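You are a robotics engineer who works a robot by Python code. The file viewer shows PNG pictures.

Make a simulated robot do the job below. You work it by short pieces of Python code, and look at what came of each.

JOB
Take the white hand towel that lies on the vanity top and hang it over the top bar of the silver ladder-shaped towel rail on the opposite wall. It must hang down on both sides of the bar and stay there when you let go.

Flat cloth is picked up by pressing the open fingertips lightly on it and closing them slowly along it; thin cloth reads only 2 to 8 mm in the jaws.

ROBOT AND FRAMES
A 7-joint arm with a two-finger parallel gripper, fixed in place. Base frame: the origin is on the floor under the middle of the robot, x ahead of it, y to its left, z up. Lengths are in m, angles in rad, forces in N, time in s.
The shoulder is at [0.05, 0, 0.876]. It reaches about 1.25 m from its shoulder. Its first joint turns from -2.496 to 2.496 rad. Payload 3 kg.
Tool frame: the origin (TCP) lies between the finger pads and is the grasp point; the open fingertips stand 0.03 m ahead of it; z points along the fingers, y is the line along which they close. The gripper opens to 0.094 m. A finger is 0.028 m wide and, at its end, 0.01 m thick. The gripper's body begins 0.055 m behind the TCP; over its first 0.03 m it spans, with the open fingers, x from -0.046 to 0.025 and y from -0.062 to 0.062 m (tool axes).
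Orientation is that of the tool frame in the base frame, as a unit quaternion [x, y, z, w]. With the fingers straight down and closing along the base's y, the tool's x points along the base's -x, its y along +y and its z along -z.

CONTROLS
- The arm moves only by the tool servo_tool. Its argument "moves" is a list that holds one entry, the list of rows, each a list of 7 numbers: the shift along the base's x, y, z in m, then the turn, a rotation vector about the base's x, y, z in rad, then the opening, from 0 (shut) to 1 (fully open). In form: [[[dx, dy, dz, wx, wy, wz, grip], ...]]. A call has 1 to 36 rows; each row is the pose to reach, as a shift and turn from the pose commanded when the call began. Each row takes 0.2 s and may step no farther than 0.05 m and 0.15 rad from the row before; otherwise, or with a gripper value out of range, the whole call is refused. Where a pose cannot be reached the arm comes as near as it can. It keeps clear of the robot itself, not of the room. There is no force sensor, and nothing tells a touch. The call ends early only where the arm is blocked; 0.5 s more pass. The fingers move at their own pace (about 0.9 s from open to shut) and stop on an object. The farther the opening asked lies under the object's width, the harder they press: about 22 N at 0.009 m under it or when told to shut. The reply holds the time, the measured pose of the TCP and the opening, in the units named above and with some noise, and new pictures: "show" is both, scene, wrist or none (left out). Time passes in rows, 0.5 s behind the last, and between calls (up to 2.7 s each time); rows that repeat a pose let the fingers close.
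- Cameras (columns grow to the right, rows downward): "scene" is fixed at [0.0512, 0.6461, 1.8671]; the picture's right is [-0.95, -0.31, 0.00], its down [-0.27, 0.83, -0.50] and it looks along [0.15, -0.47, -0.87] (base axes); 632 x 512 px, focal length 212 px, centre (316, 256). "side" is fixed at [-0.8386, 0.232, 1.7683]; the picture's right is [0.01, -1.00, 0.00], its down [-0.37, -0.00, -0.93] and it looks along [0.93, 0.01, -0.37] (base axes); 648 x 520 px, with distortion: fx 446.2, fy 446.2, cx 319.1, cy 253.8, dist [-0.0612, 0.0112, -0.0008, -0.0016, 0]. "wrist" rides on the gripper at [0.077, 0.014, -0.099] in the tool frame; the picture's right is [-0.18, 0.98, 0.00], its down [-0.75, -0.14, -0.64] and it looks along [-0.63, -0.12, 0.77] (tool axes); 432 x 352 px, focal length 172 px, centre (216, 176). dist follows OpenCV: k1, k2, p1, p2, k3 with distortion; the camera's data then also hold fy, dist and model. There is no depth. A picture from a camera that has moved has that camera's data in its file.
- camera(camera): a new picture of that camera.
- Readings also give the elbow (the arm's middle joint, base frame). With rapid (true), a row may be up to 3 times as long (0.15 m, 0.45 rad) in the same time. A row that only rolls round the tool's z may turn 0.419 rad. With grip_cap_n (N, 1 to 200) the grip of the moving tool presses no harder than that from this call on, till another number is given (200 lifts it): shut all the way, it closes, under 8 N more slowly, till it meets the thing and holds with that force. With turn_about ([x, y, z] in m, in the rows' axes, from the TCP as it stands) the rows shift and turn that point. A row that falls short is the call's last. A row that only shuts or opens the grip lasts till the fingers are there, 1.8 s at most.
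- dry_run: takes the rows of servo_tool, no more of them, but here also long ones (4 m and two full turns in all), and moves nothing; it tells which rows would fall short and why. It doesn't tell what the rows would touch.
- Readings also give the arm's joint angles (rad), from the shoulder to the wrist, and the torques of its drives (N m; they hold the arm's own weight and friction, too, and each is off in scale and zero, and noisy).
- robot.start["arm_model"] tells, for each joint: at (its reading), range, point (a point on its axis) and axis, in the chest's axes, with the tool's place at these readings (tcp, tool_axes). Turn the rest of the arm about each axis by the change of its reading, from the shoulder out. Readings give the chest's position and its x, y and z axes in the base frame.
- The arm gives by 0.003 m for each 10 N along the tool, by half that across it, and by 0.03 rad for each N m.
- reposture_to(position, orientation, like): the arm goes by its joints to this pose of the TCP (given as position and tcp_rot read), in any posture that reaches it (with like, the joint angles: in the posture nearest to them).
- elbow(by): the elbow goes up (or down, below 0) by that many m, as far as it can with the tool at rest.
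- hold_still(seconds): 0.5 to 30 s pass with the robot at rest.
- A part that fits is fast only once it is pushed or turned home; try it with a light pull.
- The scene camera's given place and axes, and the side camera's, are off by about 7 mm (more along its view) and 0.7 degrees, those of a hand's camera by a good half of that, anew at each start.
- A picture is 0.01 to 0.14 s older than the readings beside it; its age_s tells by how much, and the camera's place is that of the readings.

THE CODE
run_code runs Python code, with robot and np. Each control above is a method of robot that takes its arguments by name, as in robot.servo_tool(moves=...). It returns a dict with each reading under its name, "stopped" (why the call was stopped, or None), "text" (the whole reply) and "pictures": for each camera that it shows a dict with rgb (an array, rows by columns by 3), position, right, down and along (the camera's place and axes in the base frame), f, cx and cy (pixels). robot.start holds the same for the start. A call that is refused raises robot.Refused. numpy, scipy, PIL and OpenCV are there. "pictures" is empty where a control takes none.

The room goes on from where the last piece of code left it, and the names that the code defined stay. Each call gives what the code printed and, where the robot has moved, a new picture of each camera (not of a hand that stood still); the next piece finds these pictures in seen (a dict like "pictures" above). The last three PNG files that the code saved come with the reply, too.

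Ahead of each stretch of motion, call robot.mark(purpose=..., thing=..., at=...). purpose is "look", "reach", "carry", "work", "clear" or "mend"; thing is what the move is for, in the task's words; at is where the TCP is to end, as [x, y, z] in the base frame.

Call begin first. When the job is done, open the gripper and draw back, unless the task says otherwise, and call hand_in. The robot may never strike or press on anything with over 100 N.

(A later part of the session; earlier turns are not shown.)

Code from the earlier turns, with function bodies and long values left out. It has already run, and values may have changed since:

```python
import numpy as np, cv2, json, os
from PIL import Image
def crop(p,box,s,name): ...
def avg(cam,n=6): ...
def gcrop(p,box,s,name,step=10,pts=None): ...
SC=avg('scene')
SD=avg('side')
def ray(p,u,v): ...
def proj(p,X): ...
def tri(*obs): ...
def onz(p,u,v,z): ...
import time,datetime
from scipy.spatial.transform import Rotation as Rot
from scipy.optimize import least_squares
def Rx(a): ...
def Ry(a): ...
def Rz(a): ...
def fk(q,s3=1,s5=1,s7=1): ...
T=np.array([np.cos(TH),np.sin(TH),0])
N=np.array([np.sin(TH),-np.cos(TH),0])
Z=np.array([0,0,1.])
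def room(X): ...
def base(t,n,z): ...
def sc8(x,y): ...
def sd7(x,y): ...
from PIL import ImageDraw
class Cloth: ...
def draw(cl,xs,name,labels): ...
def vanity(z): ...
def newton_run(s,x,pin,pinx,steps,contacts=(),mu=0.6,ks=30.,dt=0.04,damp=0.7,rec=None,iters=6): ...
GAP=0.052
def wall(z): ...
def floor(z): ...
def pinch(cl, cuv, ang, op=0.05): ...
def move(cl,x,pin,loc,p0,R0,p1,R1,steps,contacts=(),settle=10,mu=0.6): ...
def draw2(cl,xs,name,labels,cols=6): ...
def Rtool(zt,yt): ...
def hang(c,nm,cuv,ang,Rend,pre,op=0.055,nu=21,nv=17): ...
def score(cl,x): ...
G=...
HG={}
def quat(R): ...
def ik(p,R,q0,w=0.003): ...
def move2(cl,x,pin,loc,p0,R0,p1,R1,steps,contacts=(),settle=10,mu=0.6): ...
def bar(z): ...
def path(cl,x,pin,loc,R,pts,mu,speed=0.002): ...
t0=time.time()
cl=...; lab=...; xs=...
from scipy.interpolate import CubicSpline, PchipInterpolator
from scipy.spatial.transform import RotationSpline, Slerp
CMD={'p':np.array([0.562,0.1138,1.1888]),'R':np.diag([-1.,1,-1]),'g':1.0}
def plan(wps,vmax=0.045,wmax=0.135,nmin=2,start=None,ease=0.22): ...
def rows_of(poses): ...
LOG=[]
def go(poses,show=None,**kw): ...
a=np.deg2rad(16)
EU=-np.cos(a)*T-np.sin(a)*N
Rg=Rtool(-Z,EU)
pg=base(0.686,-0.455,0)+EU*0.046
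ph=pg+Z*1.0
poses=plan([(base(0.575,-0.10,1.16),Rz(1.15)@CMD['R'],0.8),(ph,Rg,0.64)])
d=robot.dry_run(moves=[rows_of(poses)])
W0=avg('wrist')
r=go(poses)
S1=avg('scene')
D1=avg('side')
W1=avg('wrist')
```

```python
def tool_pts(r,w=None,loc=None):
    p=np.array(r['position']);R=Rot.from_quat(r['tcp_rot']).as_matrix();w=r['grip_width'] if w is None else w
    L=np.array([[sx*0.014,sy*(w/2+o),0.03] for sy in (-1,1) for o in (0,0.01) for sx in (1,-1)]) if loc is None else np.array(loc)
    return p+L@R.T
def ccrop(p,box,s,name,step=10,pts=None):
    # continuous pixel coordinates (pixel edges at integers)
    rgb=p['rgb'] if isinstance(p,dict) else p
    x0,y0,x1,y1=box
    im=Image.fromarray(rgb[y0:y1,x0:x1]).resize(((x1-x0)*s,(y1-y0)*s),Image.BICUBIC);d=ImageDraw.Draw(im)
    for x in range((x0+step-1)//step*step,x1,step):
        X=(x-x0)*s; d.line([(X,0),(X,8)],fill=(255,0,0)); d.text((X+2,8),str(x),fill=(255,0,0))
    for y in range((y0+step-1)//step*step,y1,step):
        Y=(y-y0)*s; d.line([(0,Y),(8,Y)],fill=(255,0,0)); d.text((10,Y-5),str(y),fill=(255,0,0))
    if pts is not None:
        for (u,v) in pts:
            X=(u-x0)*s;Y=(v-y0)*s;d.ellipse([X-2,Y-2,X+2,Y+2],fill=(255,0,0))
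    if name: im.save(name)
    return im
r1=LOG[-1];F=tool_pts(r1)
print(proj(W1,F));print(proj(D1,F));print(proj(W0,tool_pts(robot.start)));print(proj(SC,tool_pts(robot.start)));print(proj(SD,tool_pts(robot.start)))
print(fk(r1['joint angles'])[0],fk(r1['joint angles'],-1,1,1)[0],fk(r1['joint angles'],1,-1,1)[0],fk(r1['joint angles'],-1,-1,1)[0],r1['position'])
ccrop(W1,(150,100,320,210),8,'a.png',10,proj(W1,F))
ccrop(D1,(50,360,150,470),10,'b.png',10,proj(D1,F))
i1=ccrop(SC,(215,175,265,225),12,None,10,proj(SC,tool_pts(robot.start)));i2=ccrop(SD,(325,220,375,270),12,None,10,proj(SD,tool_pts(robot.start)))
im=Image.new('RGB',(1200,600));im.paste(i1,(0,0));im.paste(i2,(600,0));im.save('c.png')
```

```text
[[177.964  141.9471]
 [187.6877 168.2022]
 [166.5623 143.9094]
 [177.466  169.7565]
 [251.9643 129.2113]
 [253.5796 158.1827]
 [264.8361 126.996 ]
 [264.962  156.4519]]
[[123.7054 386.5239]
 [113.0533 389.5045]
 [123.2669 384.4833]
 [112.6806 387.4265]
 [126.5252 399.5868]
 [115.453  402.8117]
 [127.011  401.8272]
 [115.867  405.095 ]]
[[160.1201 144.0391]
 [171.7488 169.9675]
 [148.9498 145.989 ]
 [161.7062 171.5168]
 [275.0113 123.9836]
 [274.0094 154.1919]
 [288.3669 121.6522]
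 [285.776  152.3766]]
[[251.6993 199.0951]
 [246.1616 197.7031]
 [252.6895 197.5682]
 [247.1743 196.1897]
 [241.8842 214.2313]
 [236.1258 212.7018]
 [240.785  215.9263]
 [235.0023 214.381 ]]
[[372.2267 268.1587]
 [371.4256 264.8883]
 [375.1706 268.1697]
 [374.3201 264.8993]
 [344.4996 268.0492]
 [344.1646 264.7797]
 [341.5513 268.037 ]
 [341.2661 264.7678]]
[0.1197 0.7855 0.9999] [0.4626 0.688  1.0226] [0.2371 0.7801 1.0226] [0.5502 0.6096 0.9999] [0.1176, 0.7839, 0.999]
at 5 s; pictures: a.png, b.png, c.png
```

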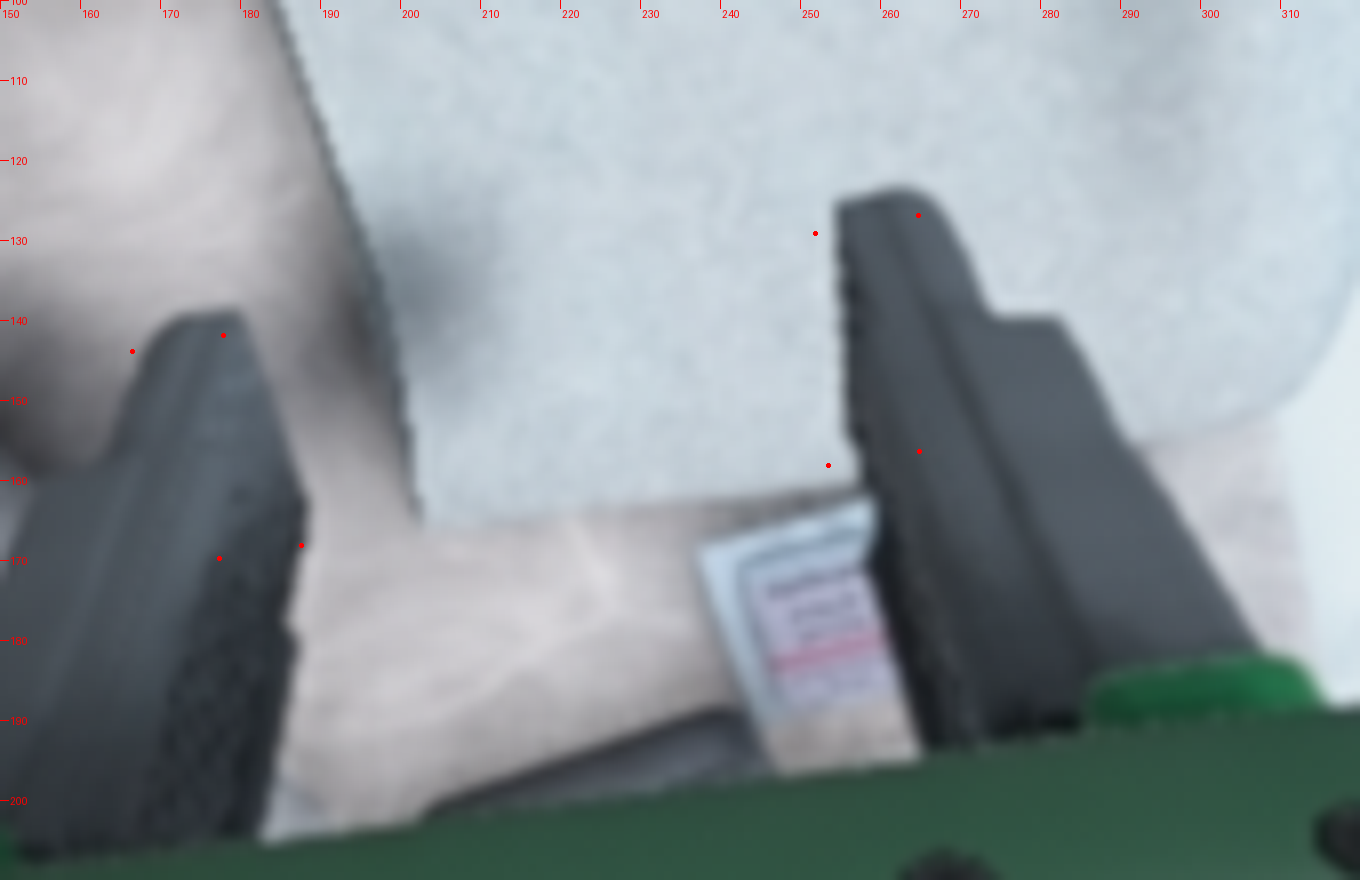

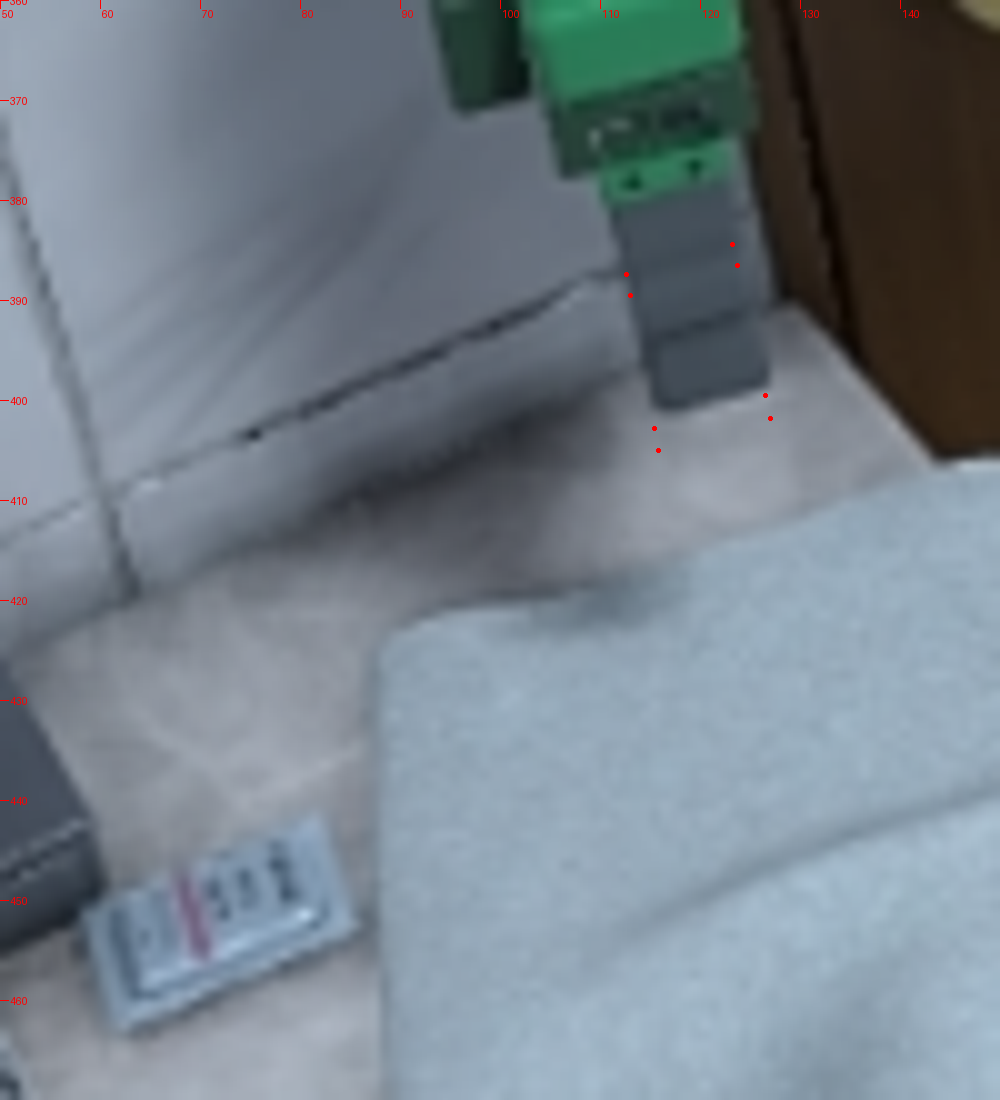

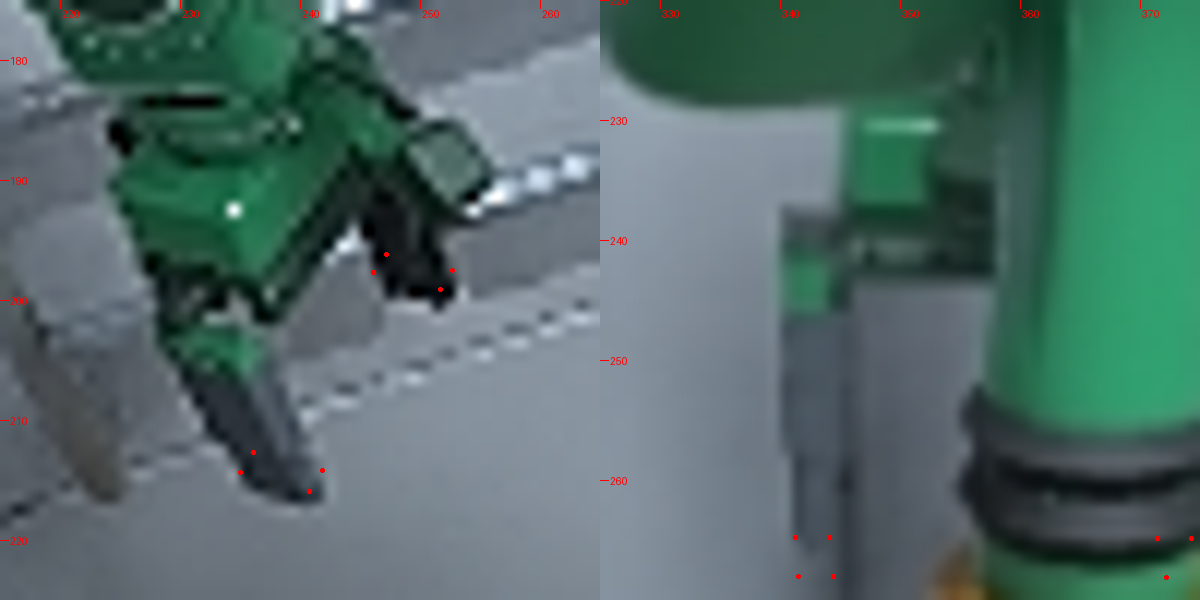

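```python
def corr(p,c):
    A=np.stack([p['right'],p['down'],p['along']],1);U,_,Vt=np.linalg.svd(A);A=U@Vt
    A2=A@Rot.from_rotvec(c[3:]).as_matrix();q=dict(p)
    q['position']=np.array(p['position'])+A@c[:3];q['right'],q['down'],q['along']=A2.T;return q
V={'SC':(SC,0),'SD':(SD,1),'W0':(W0,2),'W1':(W1,2)}
PTS={'A':[('SC',278.7,448.5),('W1',202.8,166),('SD',87.7,424)],
 's1':[('SC',308.5,444),('SD',85.7,452.7),('W1',259,162)],
 's2':[('SC',295.7,449.7),('SD',82,441.2),('W1',237,168)],
 's3':[('SC',314,465),('SD',62,463.3)],'s4':[('SC',301.5,470.7),('SD',58,451.3)],
 'vc':[('SC',246.3,413.7),('SD',129.3,390.3),('W1',106,105.7)],
 'B':[('SC',336.7,366.8),('SD',185,464.5)],'C':[('SC',342,423.5),('SD',106,509.5)],
 'drain':[('SC',387.5,433.8),('W1',391.7,124.3)],
 'tc':[('SC',300.4,73.6),('SD',533,177.6)],
 'barR':[('SC',279.5,73),('SD',491.8,162.5)],'barL':[('SC',158,99.3),('SD',378,146.5)],
 'bar3':[('SC',290.5,161.1),('SD',474.5,276.5)],'bar4':[('SC',292.5,179.3),('SD',470.5,308)]}
F0=tool_pts(robot.start);F1=tool_pts(r1)
KN=[('W1',F1[0],(180.3,138.7),1.0),('W1',F1[4],(254.3,125),1.0),('W1',F1[1],(188.8,163.8),1.3),('W1',F1[5],(256,155),1.5),
    ('SD',0.4*F1[4]+0.6*F1[6],(127,398.7),0.8),('SD',0.4*F1[5]+0.6*F1[7],(115.5,401.3),0.8),('SC',0.5*(F0[4]+F0[6]),(241.7,216.5),0.8),('SC',F0[0],(252,200.5),0.8),('SC',F0[1],(247.2,199.4),0.8),('SD',F0[4],(345,266.3),1.0)]
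SAMEZ=[('barR','barL',0.001),('s1','vc',0.002),('s2','vc',0.002),('s3','vc',0.002),('s4','vc',0.002)]
names=list(PTS)
def BA():
    X0=np.array([tri(*[(V[v][0],(u,w)) for v,u,w in PTS[n]])[0] for n in names])
    sig=np.r_[[.005,.005,.009,.008,.008,.008]*2,[.003,.003,.004,.005,.005,.005]]
    def f(z):
        C=z[:18].reshape(3,6);X=z[18:].reshape(-1,3);cam={k:corr(p,C[i]) for k,(p,i) in V.items()};res=[z[:18]/sig]
        for i,n in enumerate(names):
            for v,u,w in PTS[n]: res.append((proj(cam[v],X[i])[0]-(u,w))/0.6)
        for v,P,uv,s in KN: res.append((proj(cam[v],P)[0]-uv)/s)
        for a,b,s in SAMEZ: res.append([(X[names.index(a),2]-X[names.index(b),2])/s])
        res.append((X[names.index('barR'),:2]-X[names.index('bar4'),:2])/0.001)
        return np.concatenate(res)
    s=least_squares(f,np.r_[np.zeros(18),X0.ravel()]);sd=np.sqrt(np.diag(np.linalg.inv(s.jac.T@s.jac)))
    print('rms',np.sqrt(np.mean(s.fun**2)),'max',abs(s.fun).max());C=s.x[:18].reshape(3,6);print(C)
    for i,n in enumerate(names): print(n,room(s.x[18+3*i:21+3*i]),sd[18+3*i:21+3*i])
    return C
CC=BA()
w=corr(W1,CC[2])
for uv in [(202.8,166),(199,138),(190,112),(180,88),(170,62),(165,40),(170,15),(171,4),(250,162.5)]:
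    print(uv,room(onz(w,*uv,0.863)))
```

```text
rms 0.5412755573206512 max 2.1717990758983774
[[ 0.0013  0.0002 -0.0023  0.0071 -0.0015 -0.0017]
 [ 0.001   0.0022  0.0034 -0.0032 -0.0025 -0.0039]
 [-0.0012  0.003  -0.0009 -0.0026 -0.004  -0.0023]]
A [ 0.7125 -0.5504  0.8565] [0.0012 0.0018 0.0026]
s1 [ 0.6188 -0.5901  0.8499] [0.0013 0.0015 0.0021]
s2 [ 0.6605 -0.5837  0.8524] [0.0013 0.0016 0.0022]
s3 [ 0.6209 -0.6486  0.851 ] [0.002  0.0021 0.0026]
s4 [ 0.6674 -0.6429  0.8518] [0.0021 0.0021 0.0026]
vc [ 0.7848 -0.3999  0.8509] [0.0018 0.0015 0.0022]
B [ 0.3968 -0.4202  0.8577] [0.0025 0.0018 0.0037]
C [ 0.472  -0.6057  0.7834] [0.0024 0.0022 0.0039]
drain [ 0.3136 -0.7368  0.7062] [0.0045 0.0021 0.006 ]
tc [0.0494 0.5918 1.4878] [0.0052 0.006  0.0037]
barR [0.159  0.5396 1.5222] [0.0046 0.005  0.0031]
barL [0.5948 0.5403 1.5217] [0.0066 0.0045 0.0032]
bar3 [0.1589 0.5328 1.1501] [0.0057 0.0052 0.005 ]
bar4 [0.159  0.5395 1.0289] [0.0047 0.005  0.0054]
(202.8, 166) [ 0.7088 -0.5459  0.863 ]
(199, 138) [ 0.6877 -0.4971  0.863 ]
(190, 112) [ 0.6788 -0.4575  0.863 ]
(180, 88) [ 0.6739 -0.4264  0.863 ]
(170, 62) [ 0.6685 -0.3983  0.863 ]
(165, 40) [ 0.6613 -0.3796  0.863 ]
(170, 15) [ 0.6445 -0.366   0.863 ]
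(171, 4) [ 0.6389 -0.3601  0.863 ]
(250, 162.5) [ 0.6338 -0.575   0.863 ]
at 5 s; pictures: none, as the robot has not moved
```

```python
for uv in [(202.8,166),(199,138),(190,112),(180,88),(170,62)]:
    print(uv,room(onz(w,*uv,0.855)))
pg=base(0.681,-0.446,0)+EU*0.048
print(room(pg))
robot.mark(purpose='reach',thing='white hand towel',at=[float(pg[0]),float(pg[1]),0.882])
r2=go(plan([(pg+Z*0.902,Rg,0.64)],vmax=0.03))
D2=avg('side');W2=avg('wrist')
F2=tool_pts(r2)
ccrop(corr(W2,CC[2]),(60,0,400,220),4,'a.png',20,proj(corr(W2,CC[2]),np.c_[F2[:,:2],np.full(8,0.855)]))
ccrop(D2,(50,380,190,500),8,'b.png',10,proj(corr(D2,CC[1]),F2))
```

```text
(202.8, 166) [ 0.7122 -0.551   0.855 ]
(199, 138) [ 0.6904 -0.5004  0.855 ]
(190, 112) [ 0.6812 -0.4596  0.855 ]
(180, 88) [ 0.6761 -0.4273  0.855 ]
(170, 62) [ 0.6706 -0.3983  0.855 ]
[ 0.6349 -0.4592  0.    ]
stopped None t 6.8 room [ 0.6343 -0.4573  0.9014] err [-0.0006  0.0019 -0.0006] rot err [-0.001  -0.0017 -0.0012] w 0.0611
  q [-1.162, 0.353, -0.227, 0.168, 0.223, 0.459, -0.56] tau [-1.87, -36.43, 2.93, -3.44, -0.01, -0.22, 0.2] elbow [ 0.4492 -0.2923  1.2503]
at 7 s; pictures: scene, wrist, side, a.png, b.png
```

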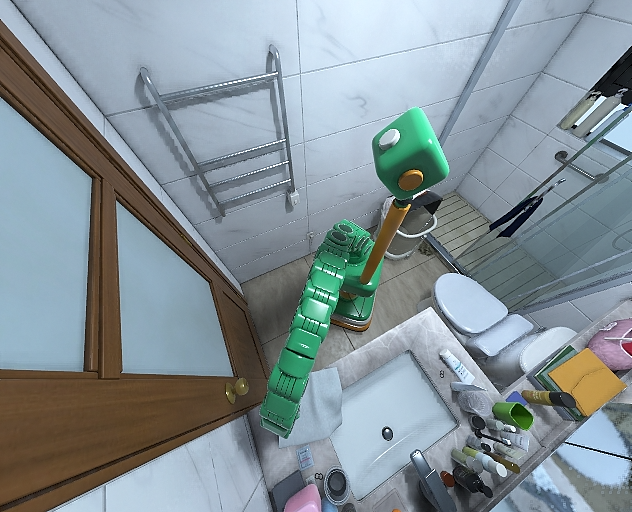

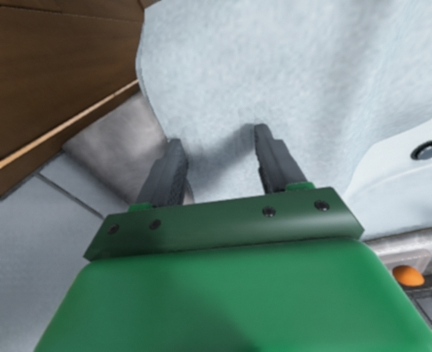

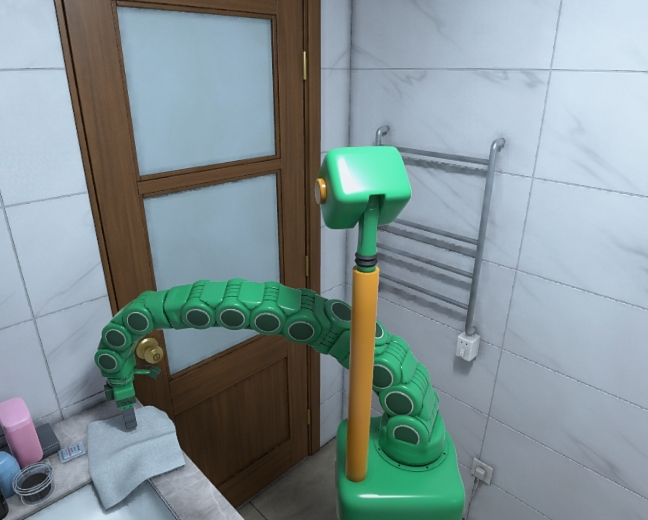

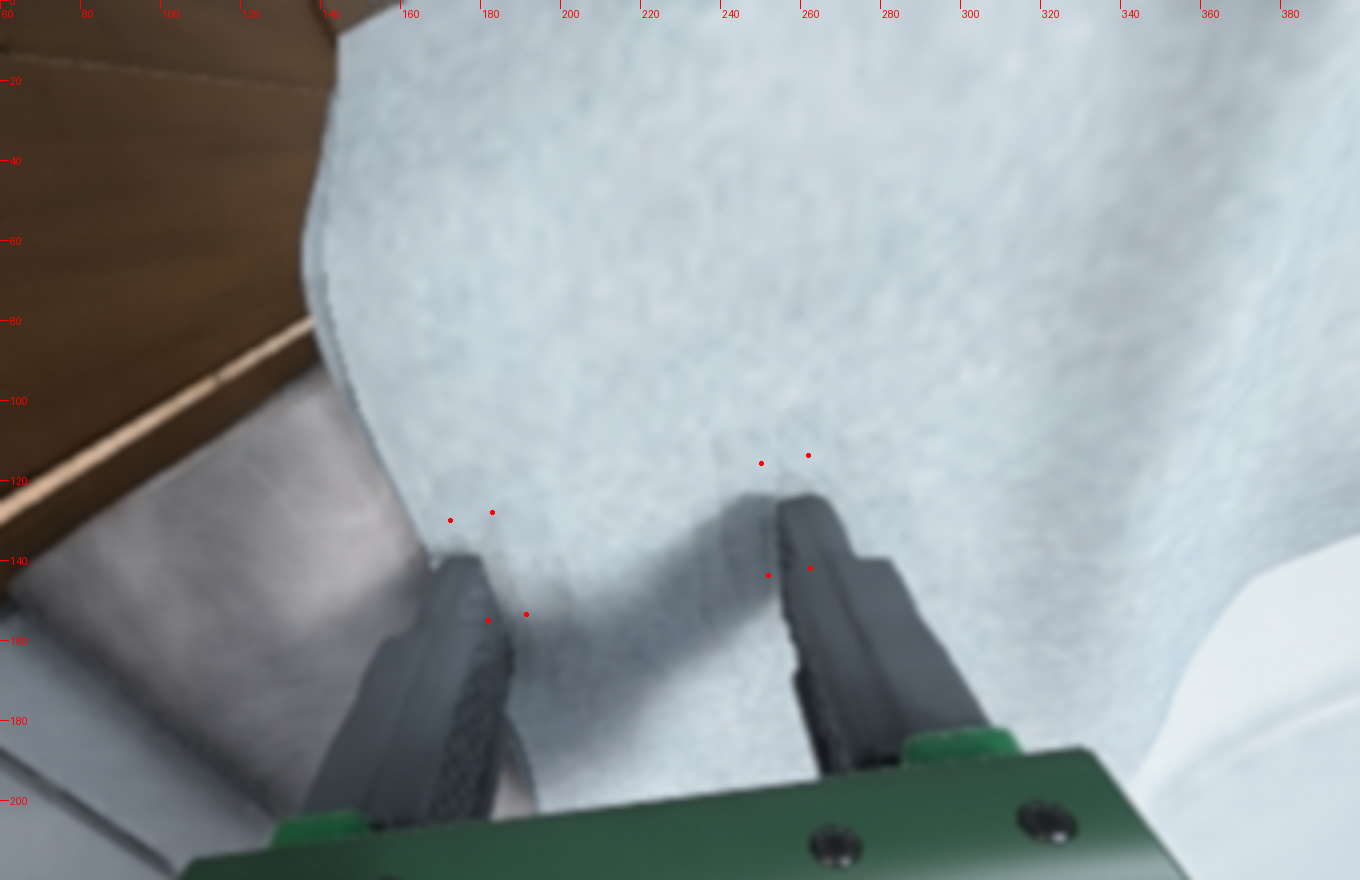

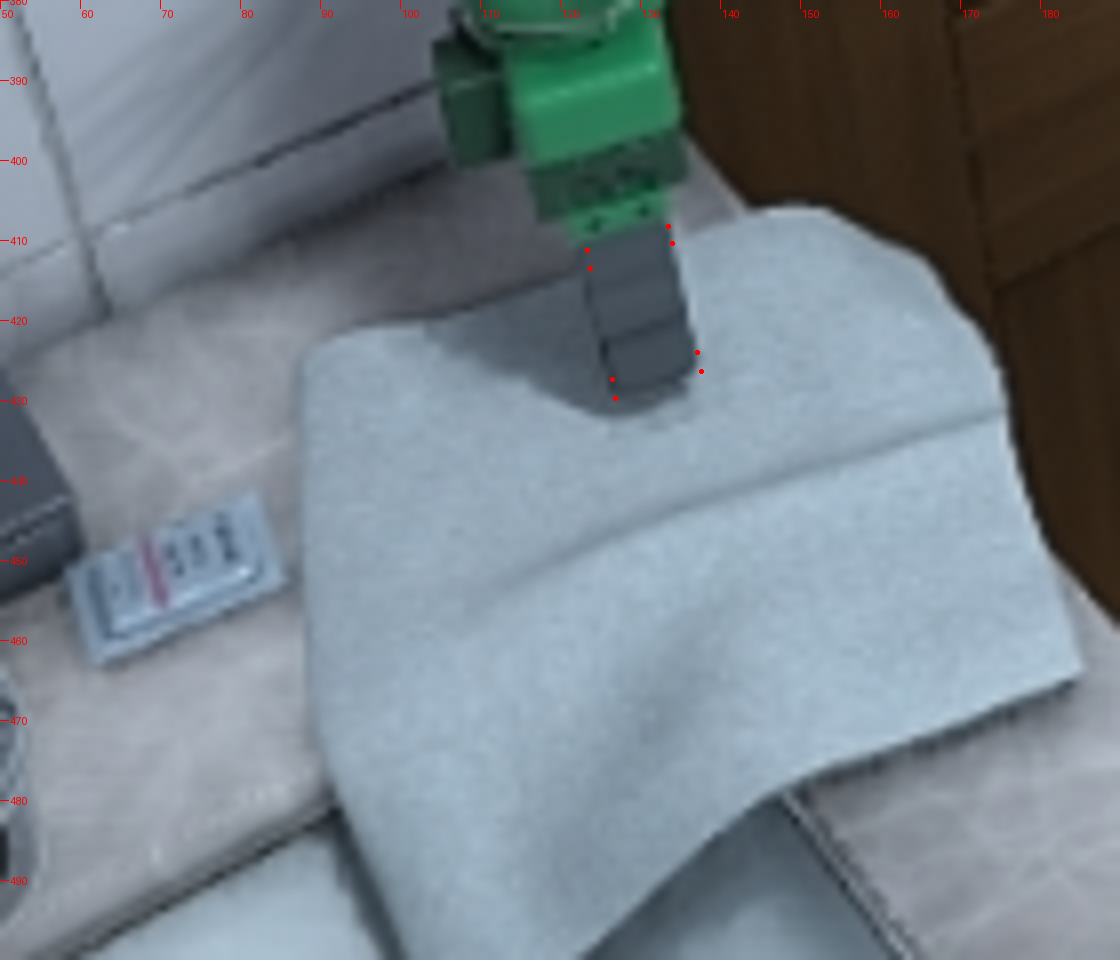

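```python
V['W2']=(W2,2)
i1=ccrop(W1,(80,80,140,140),10,None,10);i2=ccrop(W2,(30,125,90,185),10,None,10)
i3=ccrop(W1,(340,200,400,260),10,None,10);i4=ccrop(W2,(372,245,432,305),10,None,10)
im=Image.new('RGB',(1200,1200));im.paste(i1,(0,0));im.paste(i2,(600,0));im.paste(i3,(0,600));im.paste(i4,(600,600));im.save('a.png')
w1=corr(W1,CC[2]);w2=corr(W2,CC[2])
# texture matches on the towel: plane sweep between the two hand pictures
def sweep(c,half=0.025,zs=np.arange(0.84,0.88,0.001),cams=None):
    g=np.linspace(-half,half,60);out=[]
    for z in zs:
        P=np.array([[c[0]+a,c[1]+b,z] for a in g for b in g]);I=[]
        for cam in cams:
            uv=(proj(cam,P)-0.5).astype(np.float32).reshape(60,60,2);im=cv2.remap(cam['rgb'].astype(np.float32).mean(2),uv[...,0],uv[...,1],cv2.INTER_CUBIC)
            im=cv2.GaussianBlur(im,(0,0),1.0)-cv2.GaussianBlur(im,(0,0),5);I.append((im-im.mean())/im.std())
        out.append((I[0]*I[1]).mean())
    i=np.argmax(out);return round(zs[i],4),round(out[i],2)
for c in [(0.63,-0.41),(0.6,-0.42),(0.56,-0.44),(0.56,-0.48),(0.63,-0.44),(0.73,-0.44)]:
    print(c,sweep(base(*c,0),0.02,cams=[w1,w2]))
```

```text
(0.63, -0.41) (np.float64(0.857), np.float32(0.89))
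(0.6, -0.42) (np.float64(0.855), np.float32(0.93))
(0.56, -0.44) (np.float64(0.858), np.float32(0.91))
(0.56, -0.48) (np.float64(0.856), np.float32(0.76))
(0.63, -0.44) (np.float64(0.855), np.float32(0.59))
(0.73, -0.44) (np.float64(0.848), np.float32(0.4))
at 7 s; pictures: a.png
```

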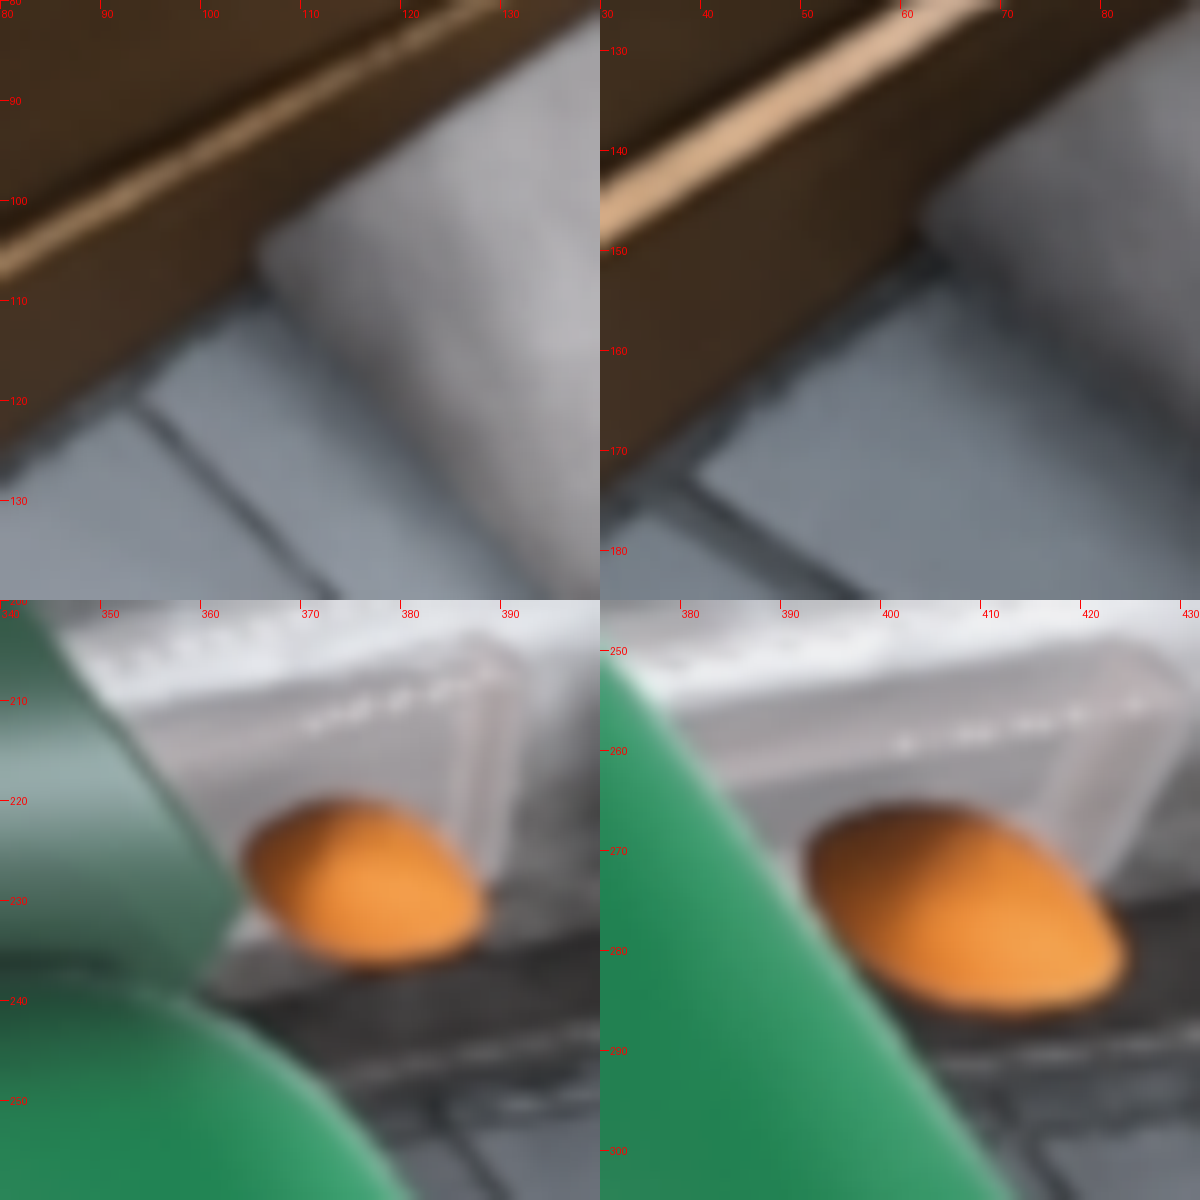

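```python
pg=pg+EU*0.002
robot.mark(purpose='reach',thing='white hand towel',at=[float(pg[0]),float(pg[1]),0.882])
r3=go([(pg+Z*z,Rg,0.64) for z in (0.895,0.889,0.885,0.882)])
```

```text
stopped None t 8.5 room [ 0.6328 -0.4603  0.8864] err [-0.0001 -0.0006  0.0044] rot err [ 0.0007 -0.0027 -0.0012] w 0.0625
  q [-1.161, 0.356, -0.234, 0.173, 0.223, 0.449, -0.555] tau [-1.84, -5.55, -0.82, 6.99, 0.28, 0.71, 0.24] elbow [ 0.4489 -0.2938  1.2399]
at 9 s; pictures: scene, wrist, side
```

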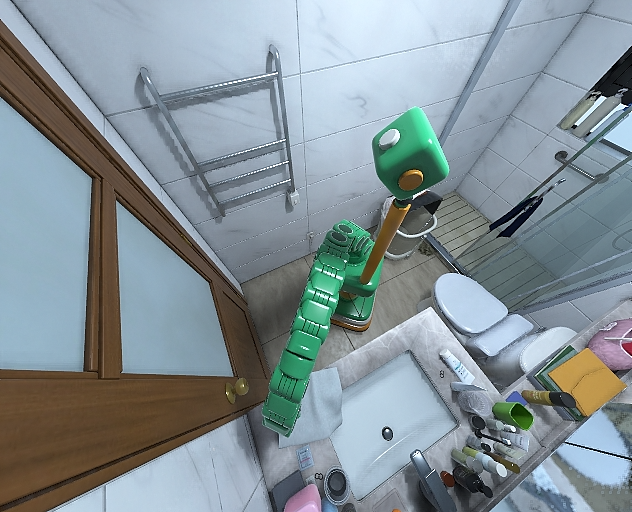

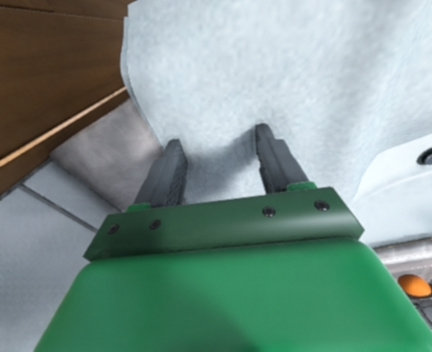

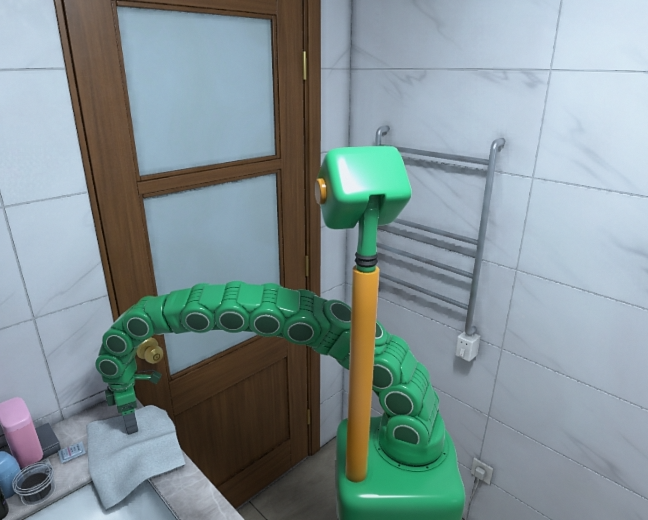

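```python
robot.mark(purpose='reach',thing='white hand towel',at=[float(pg[0]),float(pg[1]),0.885])
gs=list(np.linspace(0.64,0,12)[1:])+[0,0]
r4=go([(pg+Z*(0.8845 if i<9 else 0.885),Rg,g) for i,g in enumerate(gs)])
D4=avg('side');W4=avg('wrist');S4=avg('scene')
ccrop(W4,(60,0,400,220),4,'a.png',20)
ccrop(D4,(50,380,210,520),7,'b.png',10)
```

```text
stopped None t 13.5 room [ 0.6334 -0.4593  0.8862] err [0.0004 0.0004 0.0012] rot err [-0.002  -0.0035  0.0005] w 0.0049
  q [-1.157, 0.356, -0.236, 0.169, 0.22, 0.452, -0.555] tau [-1.73, -21.57, 1.68, 1.22, 0.01, -0.35, 0.21] elbow [ 0.4509 -0.2972  1.2404]
at 14 s; pictures: scene, wrist, side, a.png, b.png
```

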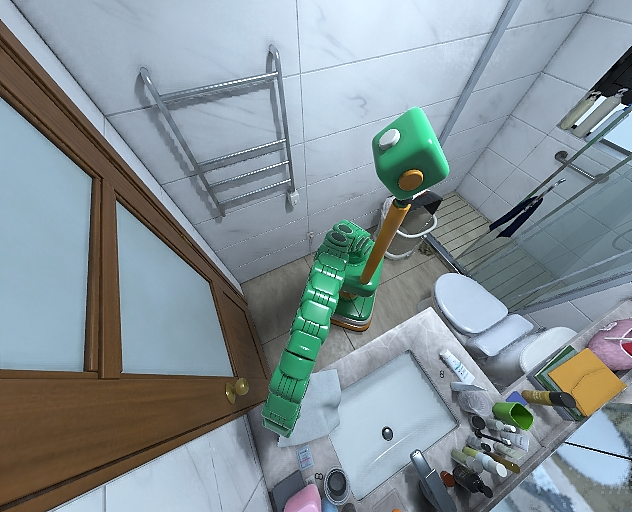

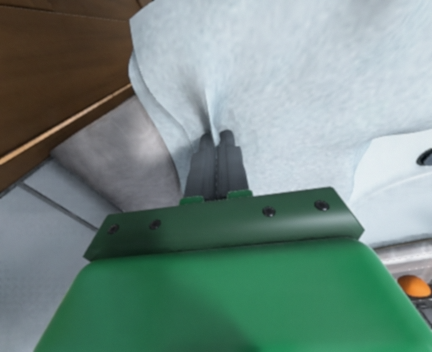

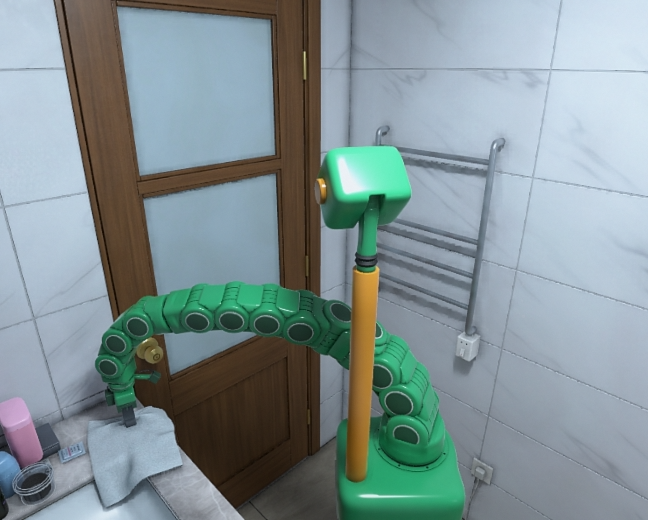

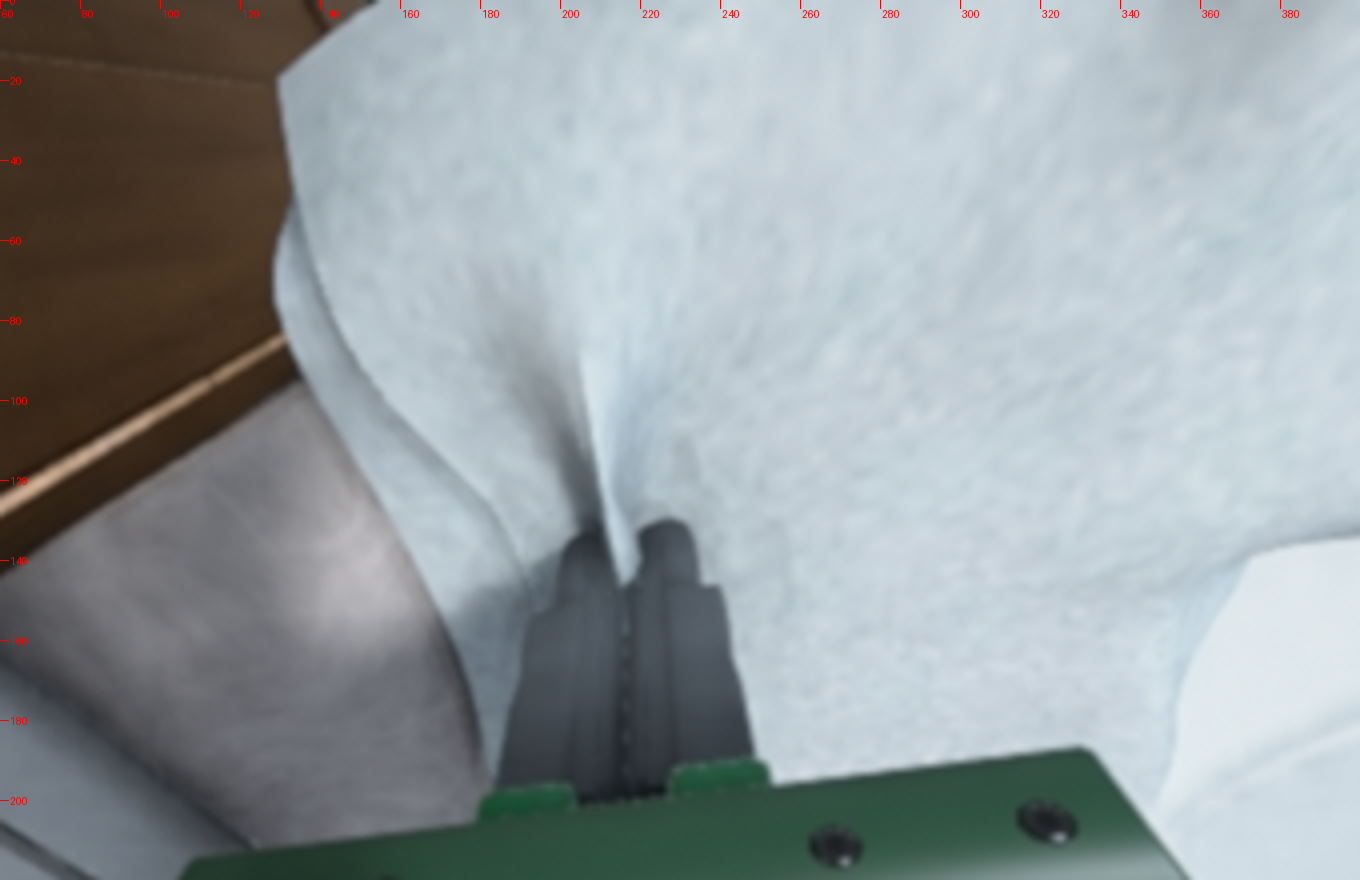

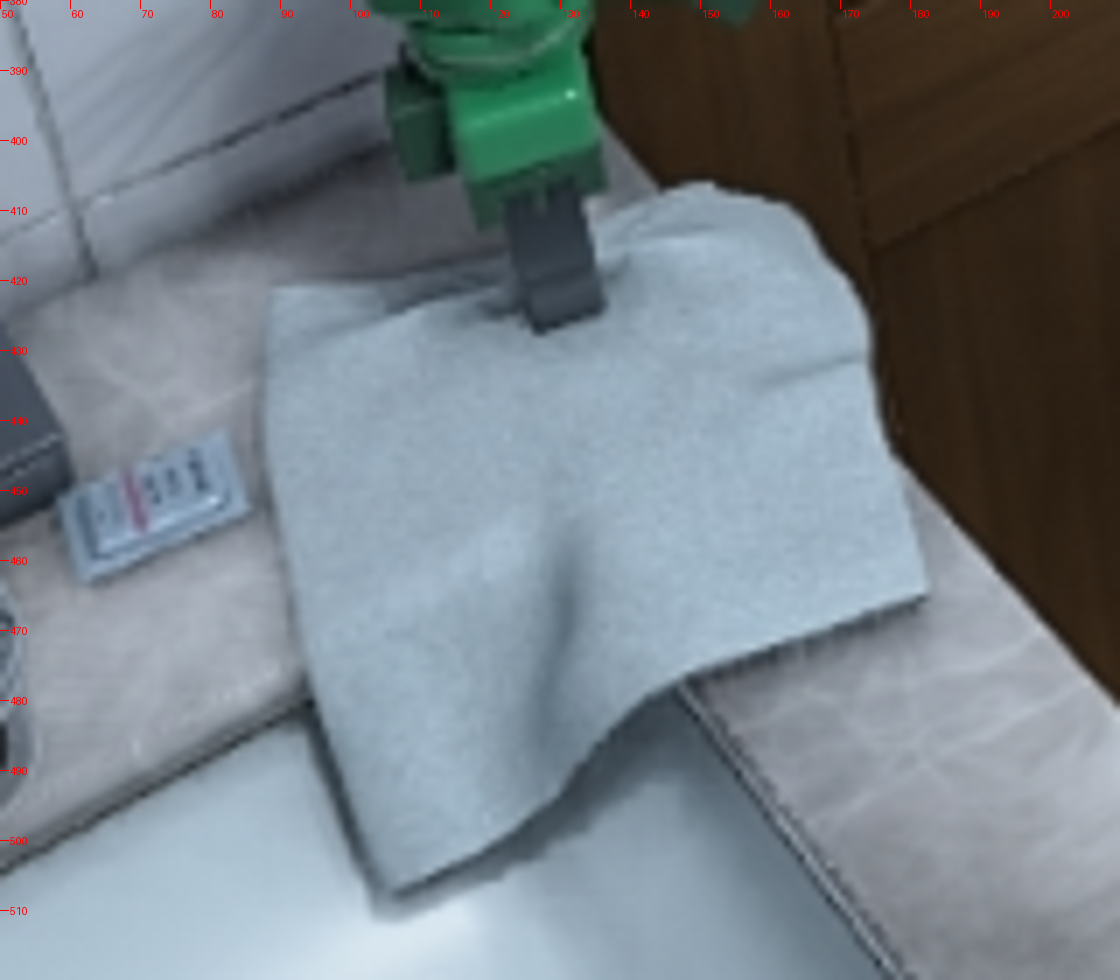

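```python
def enh(p,lo=110,hi=215):
    g=p['rgb'].astype(float).mean(2);return np.repeat(np.clip((g-lo)/(hi-lo)*255,0,255).astype(np.uint8)[...,None],3,2)
D4=avg('side',20);S4=avg('scene',20);W4=avg('wrist',12)
ccrop(enh(D4,110,205),(75,395,195,515),10,'a.png',10)
ccrop(enh(S4,120,220),(265,355,355,455),12,'b.png',10)
ccrop(enh(W4,130,240),(100,0,432,220),4,'c.png',20)
```

```text
at 14 s; pictures: a.png, b.png, c.png
```

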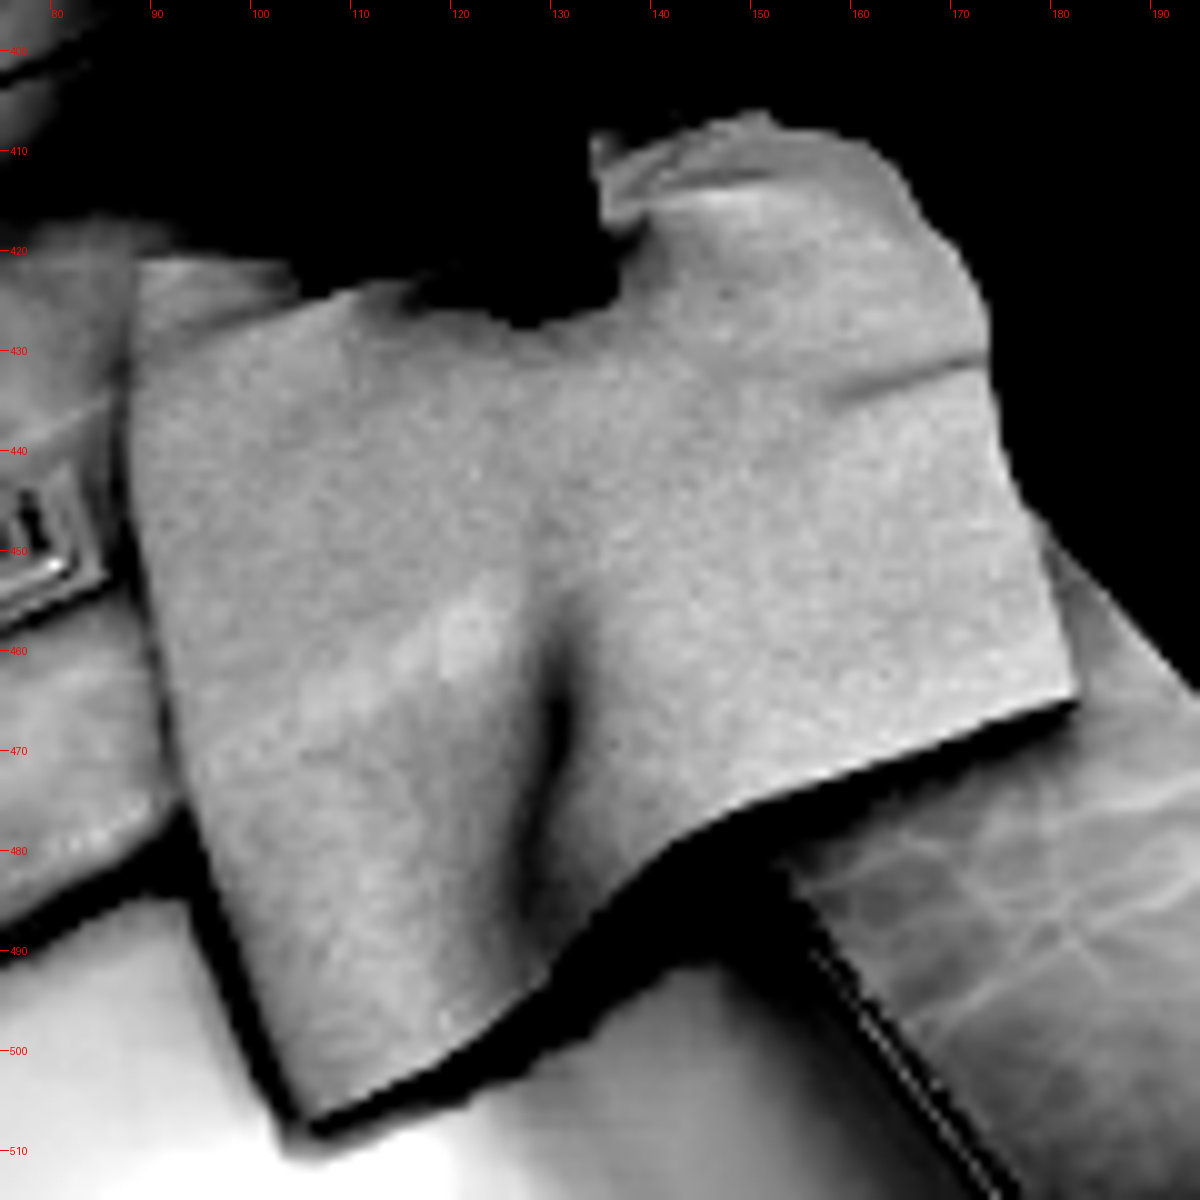

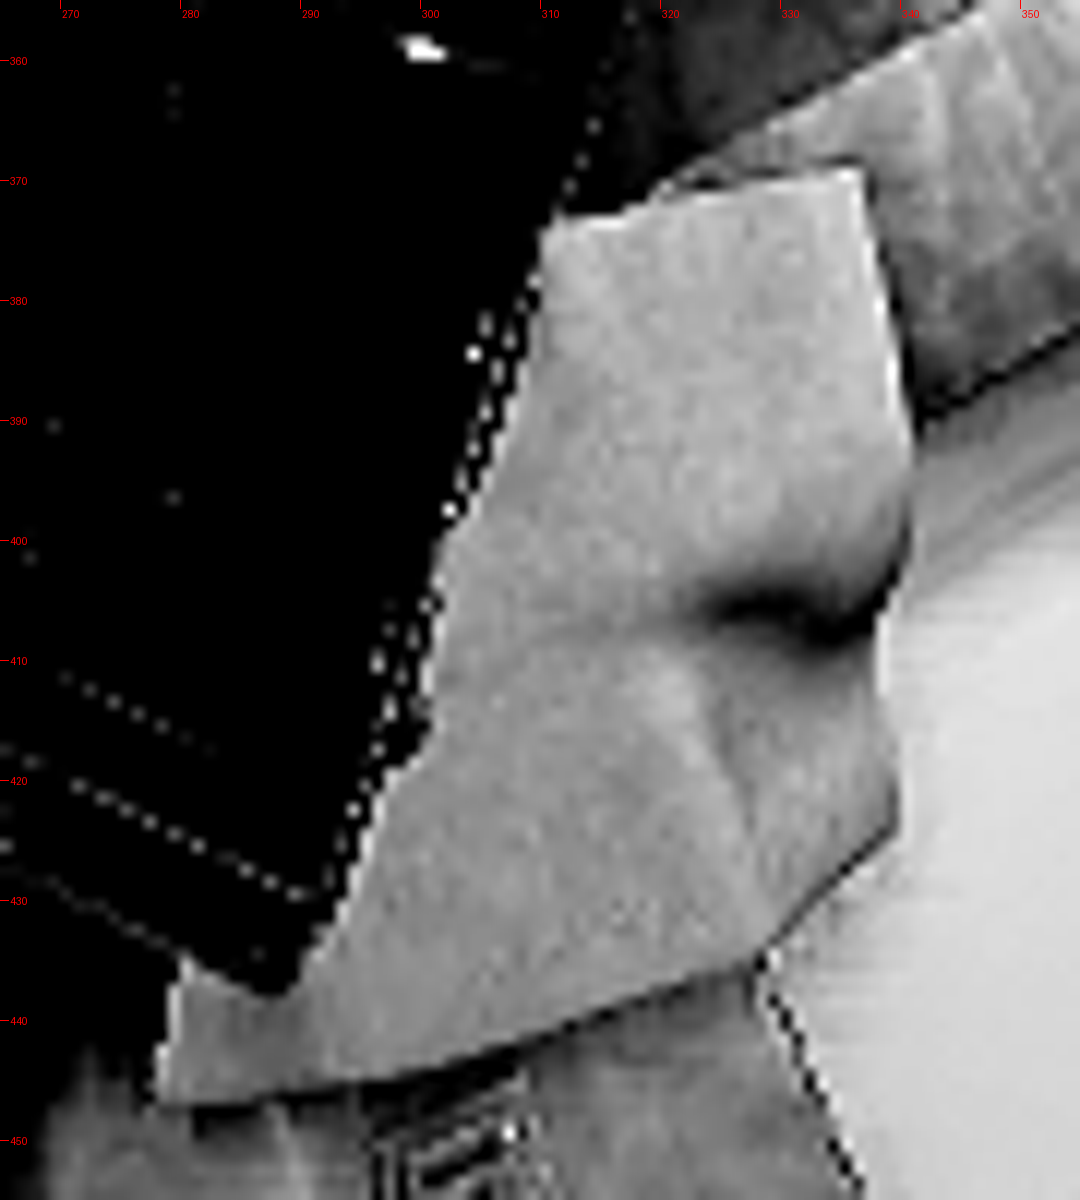

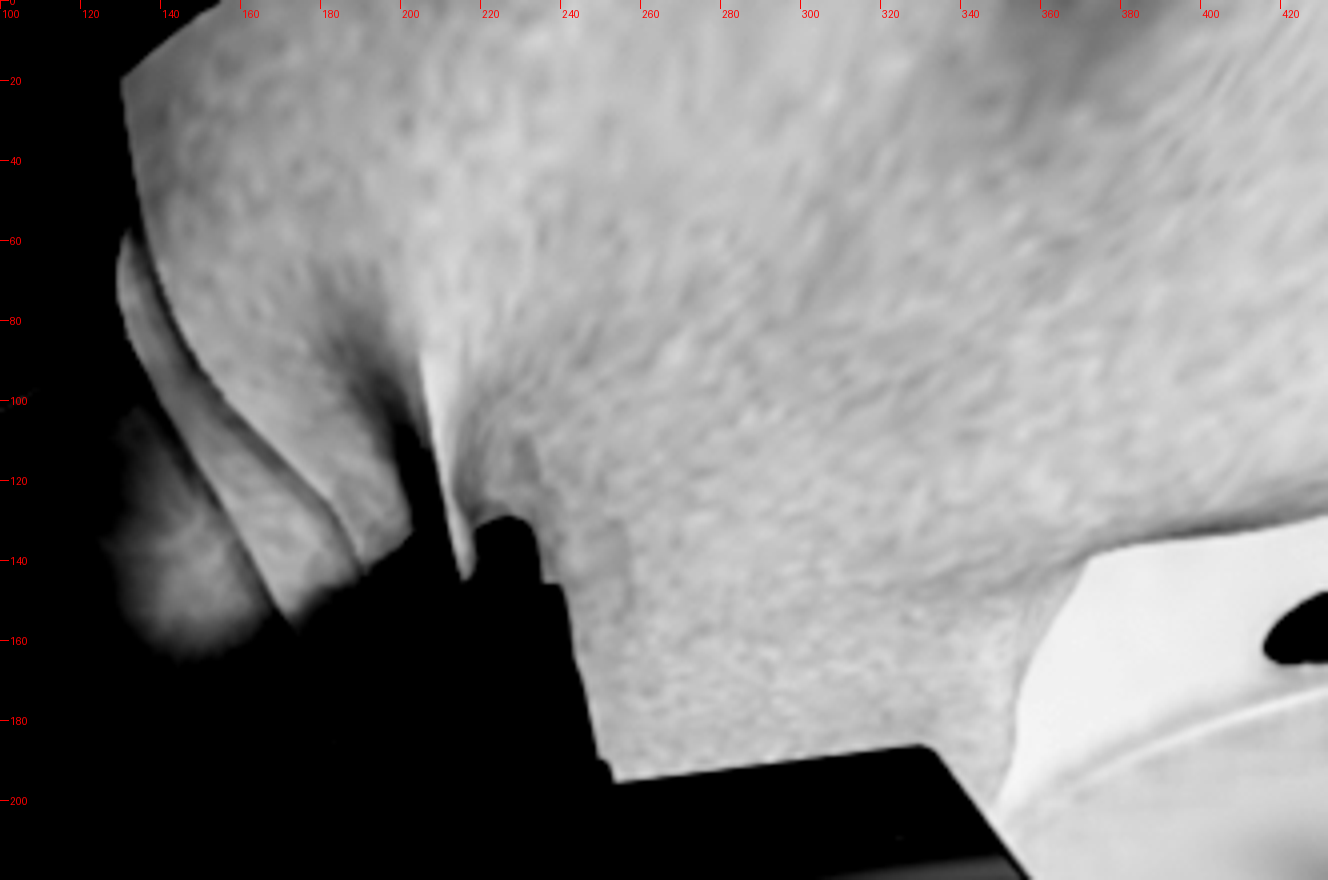

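```python
def mont(ims,name,cols=2):
    w=max(i.width for i in ims);h=max(i.height for i in ims);rows=(len(ims)+cols-1)//cols
    im=Image.new('RGB',(w*cols,h*rows))
    for k,i in enumerate(ims): im.paste(i,(w*(k%cols),h*(k//cols)))
    im.save(name)
mont([ccrop(enh(SD,50,200),(135,450,195,495),12,None),ccrop(enh(D4,50,200),(135,450,195,495),12,None),
      ccrop(enh(SD,50,200),(85,470,145,515),12,None),ccrop(enh(D4,50,200),(85,470,145,515),12,None)],'a.png')
mont([ccrop(enh(SD,100,190),(75,405,135,460),12,None),ccrop(enh(D4,70,190),(75,405,135,460),12,None),
      ccrop(enh(SC,100,210),(268,405,328,460),12,None),ccrop(enh(S4,100,210),(268,405,328,460),12,None)],'b.png')
mont([ccrop(enh(W1,140,240),(180,110,280,190),7,None),ccrop(enh(W1,170,240),(300,60,400,160),7,None),
      ccrop(enh(W2,100,240),(110,0,210,100),7,None),ccrop(enh(W2,170,240),(330,110,430,210),7,None)],'c.png')
```

```text
at 14 s; pictures: a.png, b.png, c.png
```

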